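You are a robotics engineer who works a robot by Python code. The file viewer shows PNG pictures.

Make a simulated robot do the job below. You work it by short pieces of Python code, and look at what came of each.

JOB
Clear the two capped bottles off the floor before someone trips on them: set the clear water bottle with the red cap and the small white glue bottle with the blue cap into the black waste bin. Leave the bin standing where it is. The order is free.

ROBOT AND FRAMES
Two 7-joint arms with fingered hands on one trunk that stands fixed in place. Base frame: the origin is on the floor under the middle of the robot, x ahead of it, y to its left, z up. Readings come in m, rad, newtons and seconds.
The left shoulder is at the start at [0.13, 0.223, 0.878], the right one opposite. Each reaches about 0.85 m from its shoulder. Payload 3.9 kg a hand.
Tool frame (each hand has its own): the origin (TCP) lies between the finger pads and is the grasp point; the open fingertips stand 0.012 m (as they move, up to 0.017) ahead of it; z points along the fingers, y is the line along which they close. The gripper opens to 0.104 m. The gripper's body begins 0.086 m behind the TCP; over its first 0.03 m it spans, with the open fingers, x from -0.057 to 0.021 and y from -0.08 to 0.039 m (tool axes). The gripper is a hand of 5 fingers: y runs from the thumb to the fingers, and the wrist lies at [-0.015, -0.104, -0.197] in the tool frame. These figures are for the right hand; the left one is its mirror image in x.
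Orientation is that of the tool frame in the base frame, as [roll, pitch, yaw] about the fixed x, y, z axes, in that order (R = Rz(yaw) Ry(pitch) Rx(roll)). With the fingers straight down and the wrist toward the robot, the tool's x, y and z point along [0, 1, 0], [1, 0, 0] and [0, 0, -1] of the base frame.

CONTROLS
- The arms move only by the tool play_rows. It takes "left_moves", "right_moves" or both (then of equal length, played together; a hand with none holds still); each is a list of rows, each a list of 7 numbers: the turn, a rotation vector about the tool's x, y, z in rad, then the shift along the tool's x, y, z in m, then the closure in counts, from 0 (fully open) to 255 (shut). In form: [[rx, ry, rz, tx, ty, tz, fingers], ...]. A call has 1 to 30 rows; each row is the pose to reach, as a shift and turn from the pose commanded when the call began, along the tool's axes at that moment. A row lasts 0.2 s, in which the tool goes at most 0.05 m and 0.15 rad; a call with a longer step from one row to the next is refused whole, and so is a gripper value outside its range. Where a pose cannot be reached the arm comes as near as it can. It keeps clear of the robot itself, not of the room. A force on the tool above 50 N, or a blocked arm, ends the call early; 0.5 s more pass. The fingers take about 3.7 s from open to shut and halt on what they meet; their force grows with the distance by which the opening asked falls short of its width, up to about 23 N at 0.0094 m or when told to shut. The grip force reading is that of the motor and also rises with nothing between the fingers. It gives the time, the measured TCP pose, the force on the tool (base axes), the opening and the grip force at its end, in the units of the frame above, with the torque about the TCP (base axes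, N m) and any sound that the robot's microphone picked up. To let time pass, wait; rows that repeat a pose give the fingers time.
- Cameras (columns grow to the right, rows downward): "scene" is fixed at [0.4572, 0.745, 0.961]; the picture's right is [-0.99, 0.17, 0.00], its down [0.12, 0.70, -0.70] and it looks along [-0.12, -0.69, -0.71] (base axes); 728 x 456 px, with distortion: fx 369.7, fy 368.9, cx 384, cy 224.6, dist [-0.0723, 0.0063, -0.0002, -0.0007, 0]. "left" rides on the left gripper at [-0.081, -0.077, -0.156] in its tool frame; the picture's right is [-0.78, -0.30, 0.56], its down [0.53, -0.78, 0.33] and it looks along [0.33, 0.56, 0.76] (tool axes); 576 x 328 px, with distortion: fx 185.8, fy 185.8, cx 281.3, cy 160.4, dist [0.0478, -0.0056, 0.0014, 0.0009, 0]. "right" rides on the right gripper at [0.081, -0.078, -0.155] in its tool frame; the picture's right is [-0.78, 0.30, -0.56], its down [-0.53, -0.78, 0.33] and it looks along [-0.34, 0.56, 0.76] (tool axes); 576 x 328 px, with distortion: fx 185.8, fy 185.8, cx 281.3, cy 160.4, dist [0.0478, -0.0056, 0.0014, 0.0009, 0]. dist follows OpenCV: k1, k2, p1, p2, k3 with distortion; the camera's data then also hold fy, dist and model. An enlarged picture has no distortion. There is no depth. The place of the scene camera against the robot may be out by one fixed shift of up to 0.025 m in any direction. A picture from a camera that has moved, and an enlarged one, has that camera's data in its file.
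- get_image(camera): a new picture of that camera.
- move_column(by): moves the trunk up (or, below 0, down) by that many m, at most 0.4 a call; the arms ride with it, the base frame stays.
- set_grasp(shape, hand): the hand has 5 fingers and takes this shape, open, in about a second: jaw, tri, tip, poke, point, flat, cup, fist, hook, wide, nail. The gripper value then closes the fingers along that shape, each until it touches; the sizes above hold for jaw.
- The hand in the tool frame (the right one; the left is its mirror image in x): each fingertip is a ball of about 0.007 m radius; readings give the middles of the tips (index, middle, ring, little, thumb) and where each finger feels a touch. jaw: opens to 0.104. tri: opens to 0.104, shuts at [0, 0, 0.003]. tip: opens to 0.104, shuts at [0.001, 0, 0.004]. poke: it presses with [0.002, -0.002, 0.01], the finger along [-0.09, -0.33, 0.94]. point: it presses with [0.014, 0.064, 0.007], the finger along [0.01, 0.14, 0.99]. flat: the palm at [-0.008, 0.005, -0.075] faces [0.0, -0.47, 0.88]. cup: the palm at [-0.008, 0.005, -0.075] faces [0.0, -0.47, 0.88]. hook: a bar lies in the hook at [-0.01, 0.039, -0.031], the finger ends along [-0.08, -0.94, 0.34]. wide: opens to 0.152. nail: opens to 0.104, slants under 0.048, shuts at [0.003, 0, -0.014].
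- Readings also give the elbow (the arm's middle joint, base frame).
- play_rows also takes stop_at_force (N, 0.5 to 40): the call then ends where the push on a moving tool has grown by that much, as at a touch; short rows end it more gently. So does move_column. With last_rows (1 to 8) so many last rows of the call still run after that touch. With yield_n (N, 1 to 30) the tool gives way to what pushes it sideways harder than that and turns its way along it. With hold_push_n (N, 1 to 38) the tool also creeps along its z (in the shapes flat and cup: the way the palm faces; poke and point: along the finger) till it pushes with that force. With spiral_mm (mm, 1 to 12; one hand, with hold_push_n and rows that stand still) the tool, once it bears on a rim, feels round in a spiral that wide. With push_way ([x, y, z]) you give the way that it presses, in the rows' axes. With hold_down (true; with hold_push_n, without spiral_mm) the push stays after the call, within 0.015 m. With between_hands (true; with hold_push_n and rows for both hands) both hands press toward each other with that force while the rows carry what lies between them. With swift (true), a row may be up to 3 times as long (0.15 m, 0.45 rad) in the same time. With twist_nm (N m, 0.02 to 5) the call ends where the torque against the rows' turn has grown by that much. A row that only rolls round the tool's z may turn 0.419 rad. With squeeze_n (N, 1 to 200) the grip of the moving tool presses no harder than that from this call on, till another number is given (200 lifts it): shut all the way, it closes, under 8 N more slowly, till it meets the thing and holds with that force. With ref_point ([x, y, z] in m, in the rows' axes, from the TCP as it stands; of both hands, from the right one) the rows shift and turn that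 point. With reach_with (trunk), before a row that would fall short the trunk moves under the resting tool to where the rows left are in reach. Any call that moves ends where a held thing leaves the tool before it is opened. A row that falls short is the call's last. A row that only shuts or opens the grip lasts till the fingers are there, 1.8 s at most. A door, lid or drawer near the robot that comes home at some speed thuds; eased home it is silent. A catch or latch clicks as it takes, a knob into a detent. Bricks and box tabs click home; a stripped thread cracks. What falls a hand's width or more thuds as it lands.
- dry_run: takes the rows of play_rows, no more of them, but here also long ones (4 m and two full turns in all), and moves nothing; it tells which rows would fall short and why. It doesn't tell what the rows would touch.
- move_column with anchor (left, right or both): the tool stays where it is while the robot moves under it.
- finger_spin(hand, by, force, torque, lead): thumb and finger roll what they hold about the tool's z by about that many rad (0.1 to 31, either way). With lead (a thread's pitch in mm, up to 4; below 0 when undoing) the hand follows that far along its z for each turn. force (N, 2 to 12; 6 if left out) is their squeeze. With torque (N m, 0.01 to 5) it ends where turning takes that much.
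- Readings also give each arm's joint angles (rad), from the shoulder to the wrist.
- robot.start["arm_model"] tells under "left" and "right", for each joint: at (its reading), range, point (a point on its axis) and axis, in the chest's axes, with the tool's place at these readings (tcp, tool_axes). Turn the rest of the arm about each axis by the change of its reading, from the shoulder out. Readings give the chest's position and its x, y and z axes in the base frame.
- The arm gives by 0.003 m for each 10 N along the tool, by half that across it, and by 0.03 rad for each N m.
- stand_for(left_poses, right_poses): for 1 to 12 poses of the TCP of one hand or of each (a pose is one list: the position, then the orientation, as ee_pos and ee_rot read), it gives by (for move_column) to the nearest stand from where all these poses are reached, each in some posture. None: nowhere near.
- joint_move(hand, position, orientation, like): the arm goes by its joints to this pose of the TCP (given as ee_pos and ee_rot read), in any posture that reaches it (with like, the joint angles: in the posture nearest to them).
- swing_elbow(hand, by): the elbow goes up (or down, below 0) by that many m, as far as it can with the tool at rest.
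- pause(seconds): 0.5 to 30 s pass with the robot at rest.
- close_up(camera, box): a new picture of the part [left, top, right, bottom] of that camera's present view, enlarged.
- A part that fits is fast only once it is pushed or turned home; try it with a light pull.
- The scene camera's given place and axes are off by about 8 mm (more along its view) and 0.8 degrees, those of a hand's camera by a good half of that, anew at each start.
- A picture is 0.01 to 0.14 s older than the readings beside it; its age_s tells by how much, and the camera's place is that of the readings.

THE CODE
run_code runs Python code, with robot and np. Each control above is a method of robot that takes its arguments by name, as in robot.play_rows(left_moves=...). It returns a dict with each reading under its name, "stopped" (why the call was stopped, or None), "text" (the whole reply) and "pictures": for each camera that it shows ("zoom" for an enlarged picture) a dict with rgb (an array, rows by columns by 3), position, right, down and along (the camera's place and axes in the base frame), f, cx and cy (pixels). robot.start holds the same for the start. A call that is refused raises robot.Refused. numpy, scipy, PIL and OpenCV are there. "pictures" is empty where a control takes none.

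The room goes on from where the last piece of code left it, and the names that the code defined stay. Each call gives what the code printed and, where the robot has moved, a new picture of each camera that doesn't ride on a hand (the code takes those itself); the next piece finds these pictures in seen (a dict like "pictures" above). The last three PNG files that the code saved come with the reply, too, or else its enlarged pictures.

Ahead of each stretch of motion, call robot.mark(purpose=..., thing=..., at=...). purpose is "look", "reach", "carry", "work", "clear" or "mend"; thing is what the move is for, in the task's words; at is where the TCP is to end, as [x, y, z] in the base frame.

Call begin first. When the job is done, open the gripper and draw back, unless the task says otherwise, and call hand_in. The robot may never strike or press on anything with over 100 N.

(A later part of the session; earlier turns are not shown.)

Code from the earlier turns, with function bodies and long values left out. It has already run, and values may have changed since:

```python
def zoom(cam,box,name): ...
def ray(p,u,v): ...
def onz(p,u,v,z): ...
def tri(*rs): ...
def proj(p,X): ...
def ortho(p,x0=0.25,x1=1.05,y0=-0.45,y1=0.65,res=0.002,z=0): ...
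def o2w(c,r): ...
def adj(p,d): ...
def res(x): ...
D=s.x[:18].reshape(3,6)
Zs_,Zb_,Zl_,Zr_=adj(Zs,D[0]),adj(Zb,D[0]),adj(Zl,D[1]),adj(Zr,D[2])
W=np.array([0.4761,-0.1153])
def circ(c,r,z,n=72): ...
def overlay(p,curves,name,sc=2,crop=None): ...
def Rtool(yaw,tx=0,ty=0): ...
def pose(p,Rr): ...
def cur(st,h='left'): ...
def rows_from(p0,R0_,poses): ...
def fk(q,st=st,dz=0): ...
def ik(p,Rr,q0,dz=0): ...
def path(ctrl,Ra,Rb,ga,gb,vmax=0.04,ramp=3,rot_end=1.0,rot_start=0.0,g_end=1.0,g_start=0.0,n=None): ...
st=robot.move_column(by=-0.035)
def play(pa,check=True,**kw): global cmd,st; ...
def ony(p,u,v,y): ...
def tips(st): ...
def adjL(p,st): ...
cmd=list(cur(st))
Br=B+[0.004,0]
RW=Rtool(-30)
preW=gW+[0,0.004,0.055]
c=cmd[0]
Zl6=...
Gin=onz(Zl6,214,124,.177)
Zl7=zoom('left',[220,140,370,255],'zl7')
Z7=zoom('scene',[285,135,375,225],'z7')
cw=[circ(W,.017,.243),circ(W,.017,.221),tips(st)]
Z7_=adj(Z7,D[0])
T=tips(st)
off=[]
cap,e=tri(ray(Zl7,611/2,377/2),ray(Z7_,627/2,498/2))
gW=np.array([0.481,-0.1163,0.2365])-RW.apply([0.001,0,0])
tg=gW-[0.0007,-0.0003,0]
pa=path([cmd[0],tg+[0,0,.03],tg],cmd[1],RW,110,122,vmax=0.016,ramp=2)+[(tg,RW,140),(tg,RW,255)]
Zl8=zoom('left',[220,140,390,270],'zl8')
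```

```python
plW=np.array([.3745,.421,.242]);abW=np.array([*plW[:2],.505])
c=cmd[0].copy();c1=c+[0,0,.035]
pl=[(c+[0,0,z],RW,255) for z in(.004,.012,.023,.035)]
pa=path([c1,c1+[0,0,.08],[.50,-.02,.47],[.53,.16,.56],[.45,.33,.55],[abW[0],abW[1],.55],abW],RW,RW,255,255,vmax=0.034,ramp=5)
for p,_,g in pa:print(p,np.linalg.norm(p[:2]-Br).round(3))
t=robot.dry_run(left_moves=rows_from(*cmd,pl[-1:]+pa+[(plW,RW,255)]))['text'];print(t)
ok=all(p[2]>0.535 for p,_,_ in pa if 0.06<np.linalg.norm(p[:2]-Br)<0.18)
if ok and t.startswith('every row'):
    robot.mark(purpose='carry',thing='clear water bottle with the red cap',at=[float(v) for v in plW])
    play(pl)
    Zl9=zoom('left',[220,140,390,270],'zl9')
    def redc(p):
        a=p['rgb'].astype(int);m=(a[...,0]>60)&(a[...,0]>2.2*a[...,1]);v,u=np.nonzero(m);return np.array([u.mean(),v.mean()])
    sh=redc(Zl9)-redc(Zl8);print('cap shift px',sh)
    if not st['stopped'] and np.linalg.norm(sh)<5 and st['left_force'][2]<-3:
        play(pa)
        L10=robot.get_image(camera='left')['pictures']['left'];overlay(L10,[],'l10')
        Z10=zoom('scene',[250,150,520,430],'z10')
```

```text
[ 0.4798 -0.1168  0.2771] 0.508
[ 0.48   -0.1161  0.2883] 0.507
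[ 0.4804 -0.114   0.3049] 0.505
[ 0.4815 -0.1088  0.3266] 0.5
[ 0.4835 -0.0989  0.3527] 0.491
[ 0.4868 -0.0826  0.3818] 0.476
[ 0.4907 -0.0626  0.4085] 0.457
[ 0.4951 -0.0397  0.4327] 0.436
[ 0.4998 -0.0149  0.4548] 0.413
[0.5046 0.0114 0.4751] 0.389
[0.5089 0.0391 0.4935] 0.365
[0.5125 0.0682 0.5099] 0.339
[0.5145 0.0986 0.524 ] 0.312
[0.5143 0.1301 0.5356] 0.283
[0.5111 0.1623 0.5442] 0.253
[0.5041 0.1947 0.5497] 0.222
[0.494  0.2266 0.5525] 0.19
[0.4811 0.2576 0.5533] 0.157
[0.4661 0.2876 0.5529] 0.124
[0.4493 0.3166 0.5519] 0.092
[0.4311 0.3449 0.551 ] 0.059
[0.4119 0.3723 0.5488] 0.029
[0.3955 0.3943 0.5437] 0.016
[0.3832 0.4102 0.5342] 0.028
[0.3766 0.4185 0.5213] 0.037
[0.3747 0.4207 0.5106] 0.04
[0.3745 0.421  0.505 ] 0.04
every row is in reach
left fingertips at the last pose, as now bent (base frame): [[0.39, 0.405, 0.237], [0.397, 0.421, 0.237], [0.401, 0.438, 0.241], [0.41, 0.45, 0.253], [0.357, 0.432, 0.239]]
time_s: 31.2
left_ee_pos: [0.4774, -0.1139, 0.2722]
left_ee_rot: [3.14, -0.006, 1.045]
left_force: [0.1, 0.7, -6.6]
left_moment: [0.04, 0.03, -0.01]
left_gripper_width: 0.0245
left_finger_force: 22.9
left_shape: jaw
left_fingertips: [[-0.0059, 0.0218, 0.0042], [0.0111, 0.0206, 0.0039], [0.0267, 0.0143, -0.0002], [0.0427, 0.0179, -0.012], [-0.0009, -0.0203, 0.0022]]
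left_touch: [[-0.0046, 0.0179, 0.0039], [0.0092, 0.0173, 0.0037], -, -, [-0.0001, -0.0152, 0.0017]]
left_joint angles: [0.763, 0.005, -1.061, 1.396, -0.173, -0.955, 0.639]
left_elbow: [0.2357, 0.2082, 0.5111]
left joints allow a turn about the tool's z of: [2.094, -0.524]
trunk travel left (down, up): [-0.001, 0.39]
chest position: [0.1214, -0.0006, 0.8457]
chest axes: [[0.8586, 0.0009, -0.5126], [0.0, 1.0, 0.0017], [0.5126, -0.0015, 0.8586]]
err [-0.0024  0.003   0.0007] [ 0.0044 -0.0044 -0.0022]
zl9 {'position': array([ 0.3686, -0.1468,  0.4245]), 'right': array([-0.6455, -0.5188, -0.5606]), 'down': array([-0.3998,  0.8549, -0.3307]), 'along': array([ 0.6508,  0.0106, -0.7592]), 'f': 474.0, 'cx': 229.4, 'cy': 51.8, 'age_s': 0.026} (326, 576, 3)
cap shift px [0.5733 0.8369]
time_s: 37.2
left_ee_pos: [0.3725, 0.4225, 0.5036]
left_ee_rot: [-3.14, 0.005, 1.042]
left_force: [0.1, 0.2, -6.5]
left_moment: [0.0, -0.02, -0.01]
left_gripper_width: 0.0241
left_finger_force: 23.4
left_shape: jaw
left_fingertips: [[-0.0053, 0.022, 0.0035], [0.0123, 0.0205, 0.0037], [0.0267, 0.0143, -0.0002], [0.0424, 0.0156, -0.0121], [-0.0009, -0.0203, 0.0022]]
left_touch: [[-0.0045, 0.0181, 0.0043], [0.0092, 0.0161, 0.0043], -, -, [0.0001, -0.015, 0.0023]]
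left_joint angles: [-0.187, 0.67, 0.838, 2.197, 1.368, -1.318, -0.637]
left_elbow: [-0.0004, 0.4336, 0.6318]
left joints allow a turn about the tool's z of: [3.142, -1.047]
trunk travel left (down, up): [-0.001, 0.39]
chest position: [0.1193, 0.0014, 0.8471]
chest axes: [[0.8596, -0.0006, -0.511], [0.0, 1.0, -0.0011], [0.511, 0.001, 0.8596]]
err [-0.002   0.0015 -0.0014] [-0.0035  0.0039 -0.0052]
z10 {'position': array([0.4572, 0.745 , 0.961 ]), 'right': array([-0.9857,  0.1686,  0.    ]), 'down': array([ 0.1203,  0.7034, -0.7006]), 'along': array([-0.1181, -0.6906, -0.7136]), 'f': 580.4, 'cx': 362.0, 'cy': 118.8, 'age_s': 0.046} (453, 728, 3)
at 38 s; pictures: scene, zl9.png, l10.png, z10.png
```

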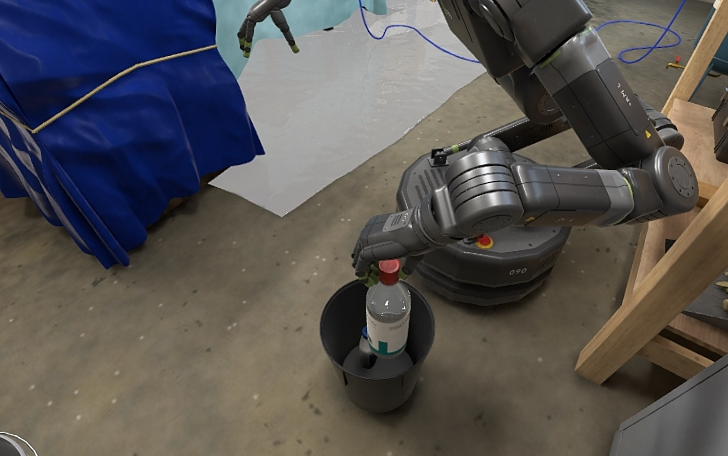

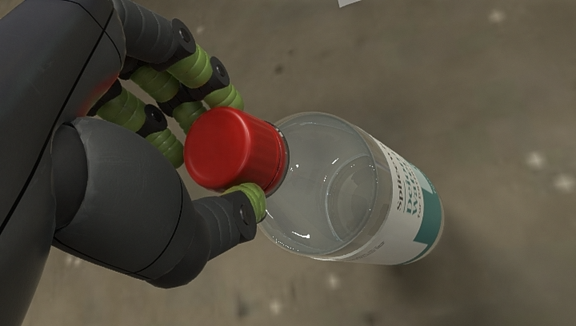

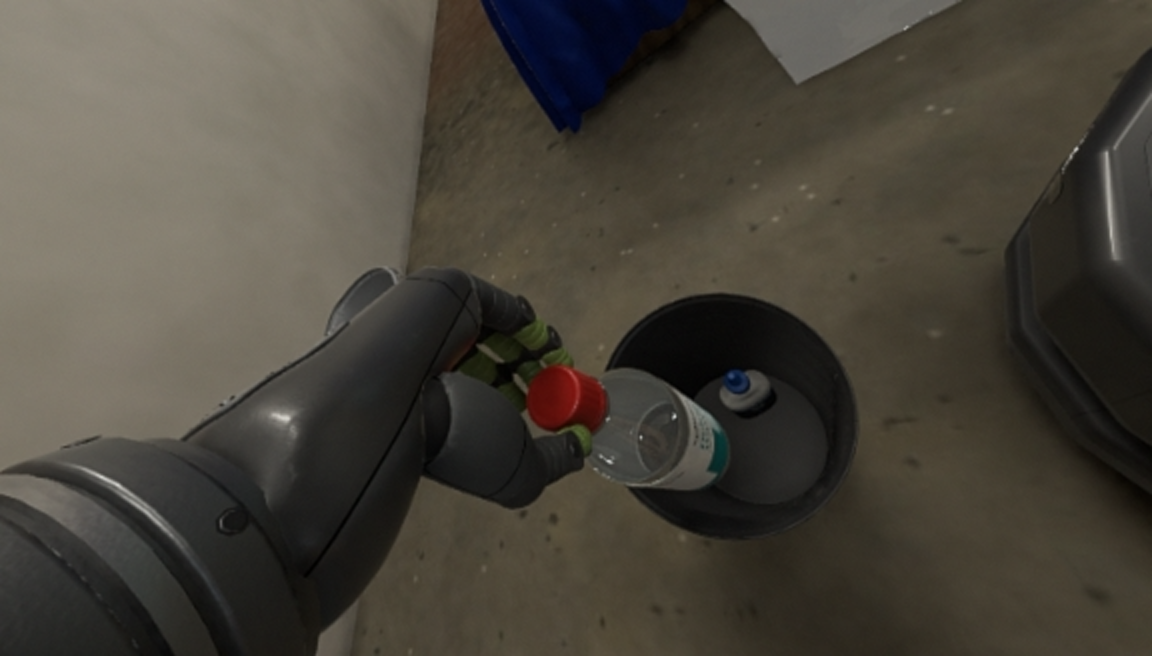

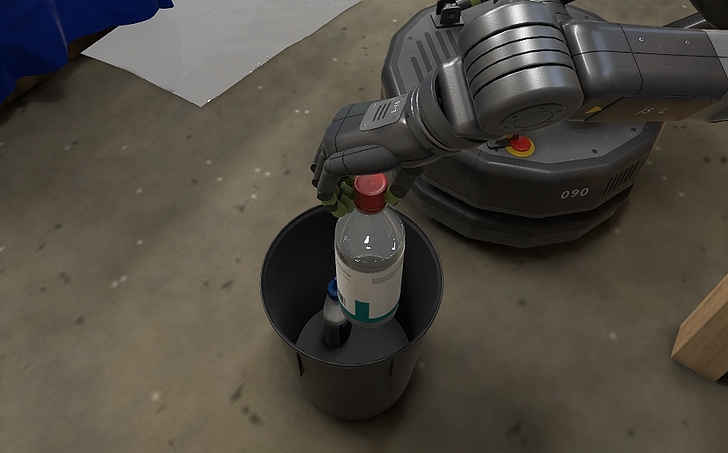

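```python
Z11=zoom('scene',[320,240,460,400],'z11');Z11_=adj(Z11,D[0])
Wv=np.array([.3685,.4225])
overlay(Z11_,[circ(Wv,.017,.510),circ(Wv,.038,.417),circ(Wv,.038,.272),circ(Wv,.038,.006)],'o1')
Zl11=zoom('left',[250,140,440,275],'zl11')
overlay(Zl11,[circ(Wv,.017,.510),circ(Wv,.038,.417),circ(Wv,.038,.272),circ(Wv,.038,.006)],'o2')
q=np.array(st['left_joint angles'])
for z in np.linspace(.5,.242,8):
    q,e=ik(np.array([*plW[:2],z]),RW,q);print(round(z,3),q.round(2),fk(q)[2][3])
```

```text
z11 {'position': array([0.4572, 0.745 , 0.961 ]), 'right': array([-0.9857,  0.1686,  0.    ]), 'down': array([ 0.1203,  0.7034, -0.7006]), 'along': array([-0.1181, -0.6906, -0.7136]), 'f': 1022.1, 'cx': 346.6, 'cy': -42.6, 'age_s': 0.04} (453, 728, 3)
zl11 {'position': array([0.2645, 0.3897, 0.6594]), 'right': array([-0.6473, -0.5226, -0.5547]), 'down': array([-0.4022,  0.8525, -0.334 ]), 'along': array([ 0.6474,  0.0069, -0.762 ]), 'f': 457.1, 'cx': 137.3, 'cy': 50.0, 'age_s': 0.038} (326, 576, 3)
0.5 [-0.17  0.67  0.81  2.18  1.35 -1.3  -0.64] [-0.0003  0.4371  0.6319]
0.463 [-0.16  0.63  0.72  2.12  1.29 -1.23 -0.71] [-0.0031  0.426   0.6224]
0.426 [-0.14  0.59  0.64  2.05  1.25 -1.17 -0.78] [-0.003   0.4156  0.6126]
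0.389 [-0.11  0.56  0.57  1.96  1.23 -1.11 -0.86] [-0.0003  0.4057  0.6023]
0.353 [-0.08  0.53  0.51  1.86  1.21 -1.05 -0.94] [0.0051 0.3963 0.5916]
0.316 [-0.03  0.5   0.45  1.75  1.21 -1.   -1.03] [0.0132 0.3872 0.5806]
0.279 [ 0.02  0.47  0.4   1.62  1.21 -0.95 -1.13] [0.024  0.3783 0.5693]
0.242 [ 0.08  0.44  0.37  1.49  1.24 -0.91 -1.24] [0.0382 0.3696 0.558 ]
at 39 s; pictures: o1.png, zl11.png, o2.png
```

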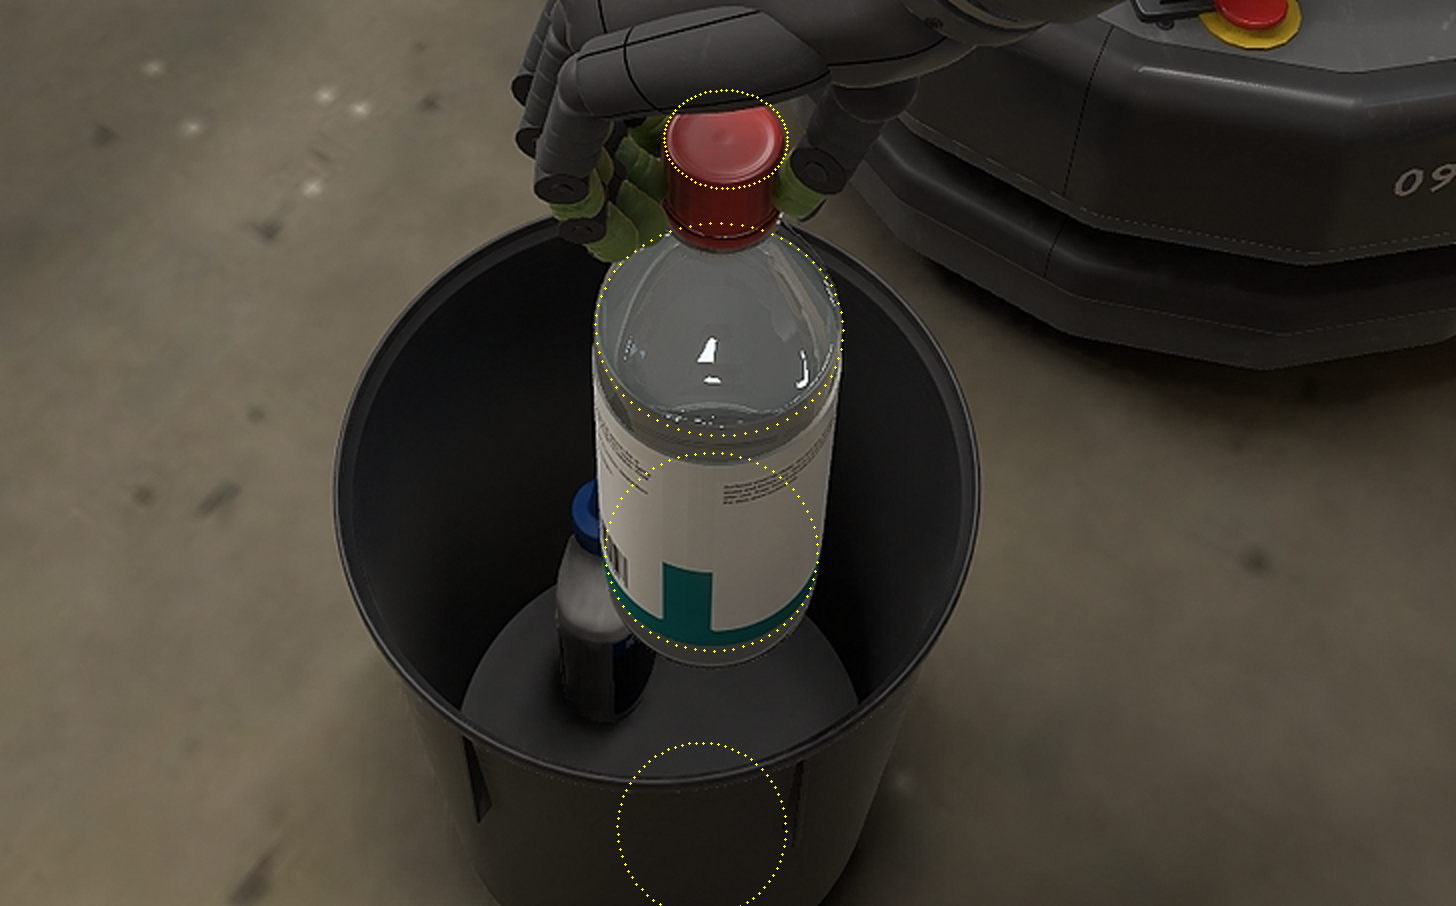

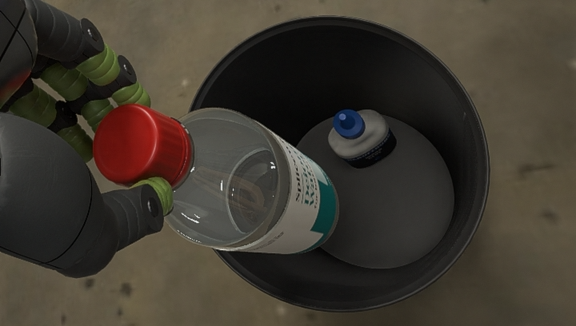

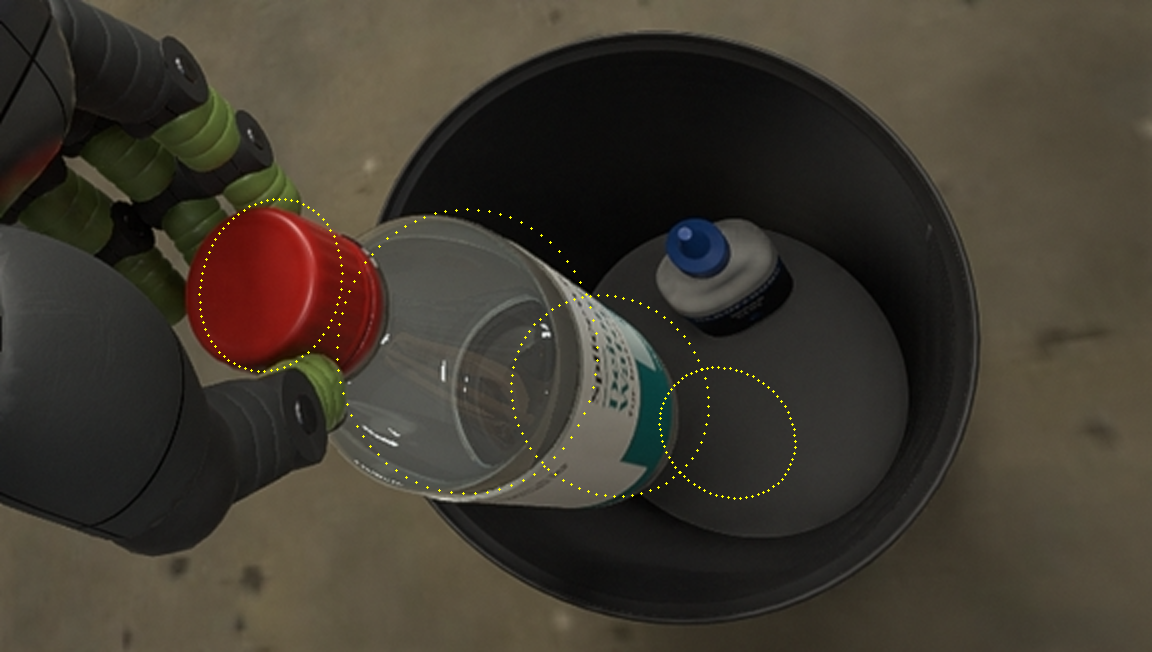

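```python
xy=plW[:2]+[-0.001,-0.007]
robot.mark(purpose='carry',thing='clear water bottle with the red cap',at=[float(xy[0]),float(xy[1]),0.242])
play(path([cmd[0],[*xy,.45],[*xy,.40],[*xy,.265]],cmd[1],RW,255,255,vmax=0.03,ramp=2))
if not st['stopped'] and np.linalg.norm(st['left_force'][:2])<3 and st['left_force'][2]<-4:
    play([(np.array([*xy,z]),RW,255) for z in [.260,.255,.251,.248,.245,.2425,.240,.2375,.235]],stop_at_force=6)
Zl12=zoom('left',[200,110,440,300],'zl12')
Z12=zoom('scene',[290,240,490,425],'z12')
```

```text
time_s: 41.3
left_ee_pos: [0.3732, 0.4175, 0.2657]
left_ee_rot: [-3.141, 0.002, 1.044]
left_force: [-0.6, 0.3, -7.0]
left_moment: [0.0, 0.02, 0.03]
left_gripper_width: 0.0241
left_finger_force: 22.7
left_shape: jaw
left_fingertips: [[-0.006, 0.0219, 0.0048], [0.0123, 0.0205, 0.0037], [0.0267, 0.0143, -0.0002], [0.0424, 0.0156, -0.0121], [0.0007, -0.0201, 0.0027]]
left_touch: [[-0.006, 0.018, 0.004], [0.0081, 0.015, 0.0044], -, -, [0.0001, -0.0142, 0.0014]]
left_joint angles: [0.017, 0.459, 0.394, 1.609, 1.218, -0.937, -1.159]
left_elbow: [0.0261, 0.3728, 0.567]
left joints allow a turn about the tool's z of: [2.967, -1.047]
trunk travel left (down, up): [-0.001, 0.39]
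chest position: [0.1196, 0.0012, 0.8467]
chest axes: [[0.8591, -0.0005, -0.5118], [0.0, 1.0, -0.0009], [0.5118, 0.0008, 0.8591]]
err [-0.0003  0.0035  0.0007] [-0.0014  0.0015 -0.0032]
time_s: 43.9
left_ee_pos: [0.3728, 0.4151, 0.2418]
left_ee_rot: [-3.139, 0.001, 1.044]
left_force: [-0.7, 0.4, -3.6]
left_moment: [-0.01, 0.0, 0.0]
left_gripper_width: 0.0232
left_finger_force: 22.6
left_shape: jaw
left_fingertips: [[-0.0058, 0.0221, 0.0039], [0.0108, 0.0198, 0.0047], [0.0267, 0.0143, -0.0002], [0.0424, 0.0156, -0.0121], [-0.0005, -0.0199, 0.003]]
left_touch: [[-0.0049, 0.0179, 0.0038], [0.0078, 0.0153, 0.0038], -, -, [-0.0007, -0.0159, 0.0029]]
left_joint angles: [0.056, 0.442, 0.361, 1.522, 1.227, -0.901, -1.223]
left_elbow: [0.0319, 0.371, 0.5556]
left joints allow a turn about the tool's z of: [2.967, -1.047]
trunk travel left (down, up): [-0.001, 0.39]
chest position: [0.1194, 0.001, 0.8467]
chest axes: [[0.8592, -0.0003, -0.5116], [0.0, 1.0, -0.0006], [0.5116, 0.0005, 0.8592]]
stopped in row 9 (left hand): the force on the tool changed by as much as was asked; the commanded pose now lies on the row's line, as far along as the tool got
err [-0.0007  0.0011  0.0068] [ 0.0004  0.0027 -0.0032]
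zl12 {'position': array([0.2642, 0.383 , 0.3949]), 'right': array([-0.6477, -0.5217, -0.5553]), 'down': array([-0.4033,  0.853 , -0.3312]), 'along': array([ 0.6465,  0.0095, -0.7629]), 'f': 326.4, 'cx': 223.8, 'cy': 88.0, 'age_s': 0.024} (326, 576, 3)
z12 {'position': array([0.4572, 0.745 , 0.961 ]), 'right': array([-0.9857,  0.1686,  0.    ]), 'down': array([ 0.1203,  0.7034, -0.7006]), 'along': array([-0.1181, -0.6906, -0.7136]), 'f': 876.0, 'cx': 348.8, 'cy': -36.6, 'age_s': 0.025} (453, 728, 3)
at 44 s; pictures: scene, zl12.png, z12.png
```

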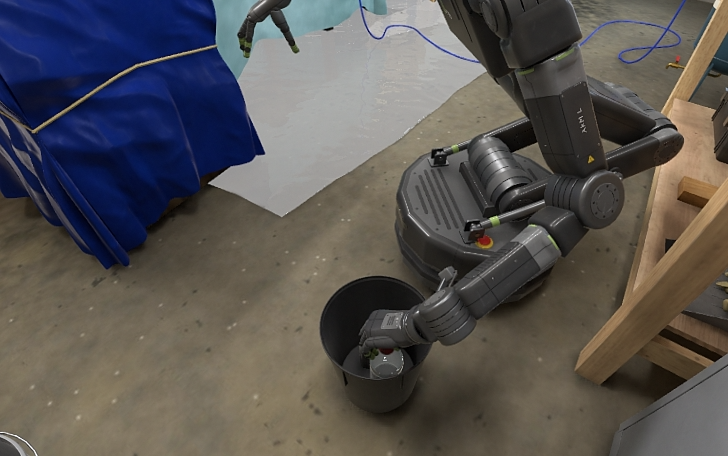

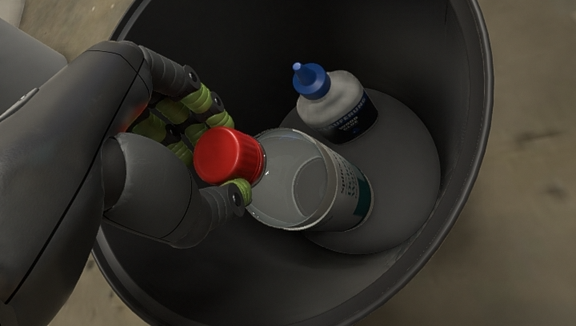

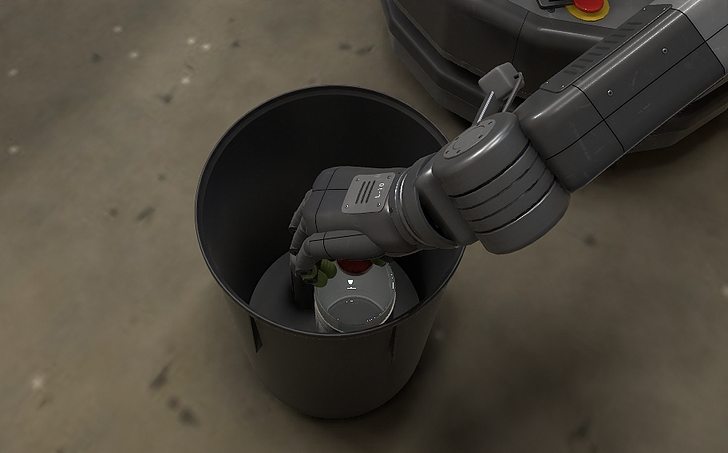

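```python
c=cmd[0].copy();end=np.array([.44,.37,.45])
robot.mark(purpose='clear',thing='clear water bottle with the red cap',at=[float(v) for v in end])
play([(c,cmd[1],118)])
if st['left_gripper_width']>0.048 and 'left_touch' not in st:
    play(path([c,c+[0,0,.09],c+[0,0,.16],end],cmd[1],cmd[1],118,40,vmax=0.032,ramp=3,g_start=0.35))
Z13=zoom('scene',[290,260,470,425],'z13')
L13=robot.get_image(camera='left')['pictures']['left'];overlay(L13,[],'l13')
```

```text
time_s: 45.2
left_ee_pos: [0.3732, 0.4153, 0.2416]
left_ee_rot: [-3.141, 0.0, 1.042]
left_force: [1.2, 0.3, -0.6]
left_mean force: [-0.52, 0.02, -0.53]
left_moment: [0.0, -0.02, 0.03]
left_gripper_width: 0.0555
left_finger_force: 0.1
left_shape: jaw
left_fingertips: [[-0.0058, 0.0352, 0.0036], [0.0109, 0.0346, 0.0042], [0.0265, 0.0353, 0.0004], [0.0434, 0.0371, -0.0123], [0.0004, -0.0368, 0.0034]]
left_joint angles: [0.058, 0.442, 0.361, 1.518, 1.229, -0.899, -1.227]
left_elbow: [0.0319, 0.371, 0.5556]
left joints allow a turn about the tool's z of: [2.967, -1.047]
trunk travel left (down, up): [-0.001, 0.39]
chest position: [0.1203, 0.0004, 0.8467]
chest axes: [[0.8594, -0.0002, -0.5112], [0.0, 1.0, -0.0003], [0.5112, 0.0002, 0.8594]]
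err [ 0.0004  0.0002 -0.0002] [-0.0001 -0.0022 -0.002 ]
time_s: 47.8
left_ee_pos: [0.4391, 0.3711, 0.4501]
left_ee_rot: [-3.141, -0.001, 1.042]
left_force: [-0.2, -0.2, -0.5]
left_moment: [0.05, -0.03, -0.01]
left_gripper_width: 0.0891
left_finger_force: 0.1
left_shape: jaw
left_fingertips: [[-0.006, 0.0507, 0.0051], [0.0123, 0.0506, 0.0035], [0.0276, 0.0509, 0.0007], [0.0427, 0.0503, -0.0159], [0.0003, -0.0523, 0.0027]]
left_joint angles: [0.082, 0.663, 0.445, 2.121, 1.094, -1.237, -0.51]
left_elbow: [0.0581, 0.4311, 0.5921]
left joints allow a turn about the tool's z of: [3.316, -2.793]
trunk travel left (down, up): [-0.001, 0.39]
chest position: [0.1205, 0.0005, 0.8467]
chest axes: [[0.8593, -0.0001, -0.5115], [0.0, 1.0, -0.0004], [0.5115, 0.0003, 0.8593]]
err [-0.0009  0.0011  0.0001] [ 0.0007 -0.0027 -0.002 ]
z13 {'position': array([0.4572, 0.745 , 0.961 ]), 'right': array([-0.9857,  0.1686,  0.    ]), 'down': array([ 0.1203,  0.7034, -0.7006]), 'along': array([-0.1181, -0.6906, -0.7136]), 'f': 981.4, 'cx': 374.6, 'cy': -94.3, 'age_s': 0.029} (453, 728, 3)
at 48 s; pictures: scene, z13.png, l13.png
```

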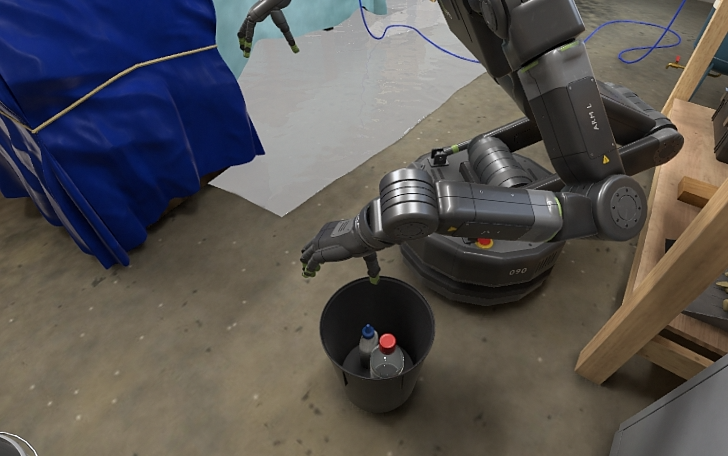

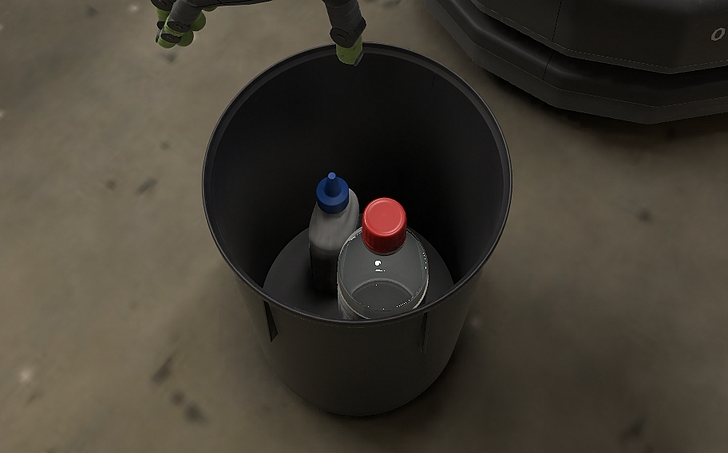

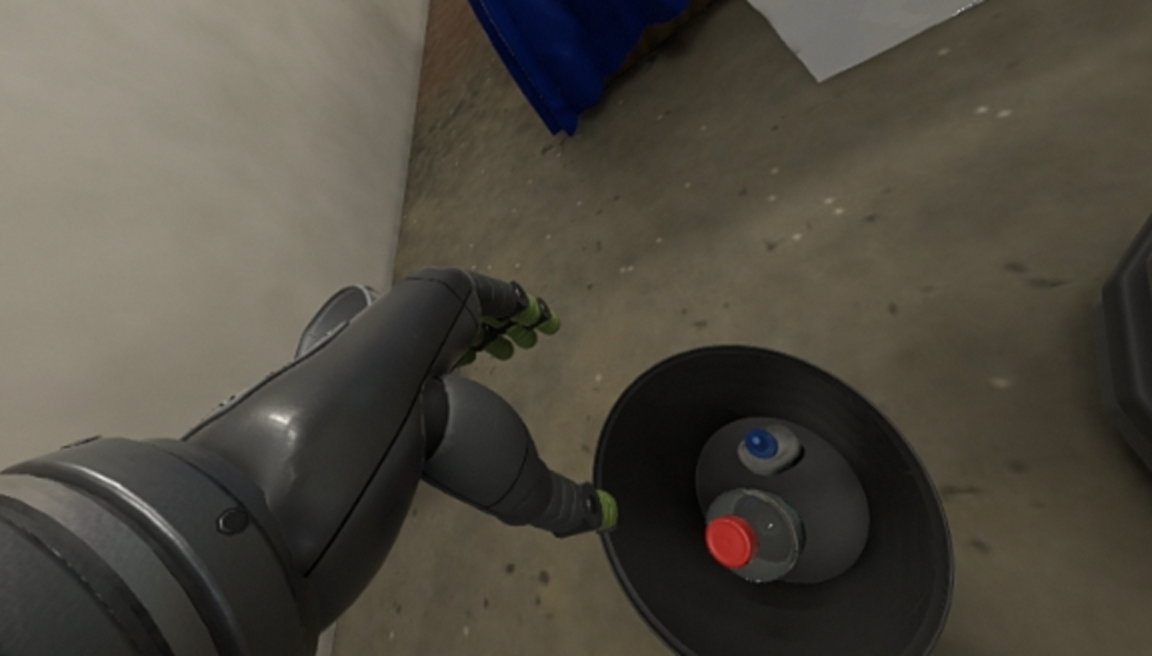

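Request:
hand_in()

```text
Handed in.
```

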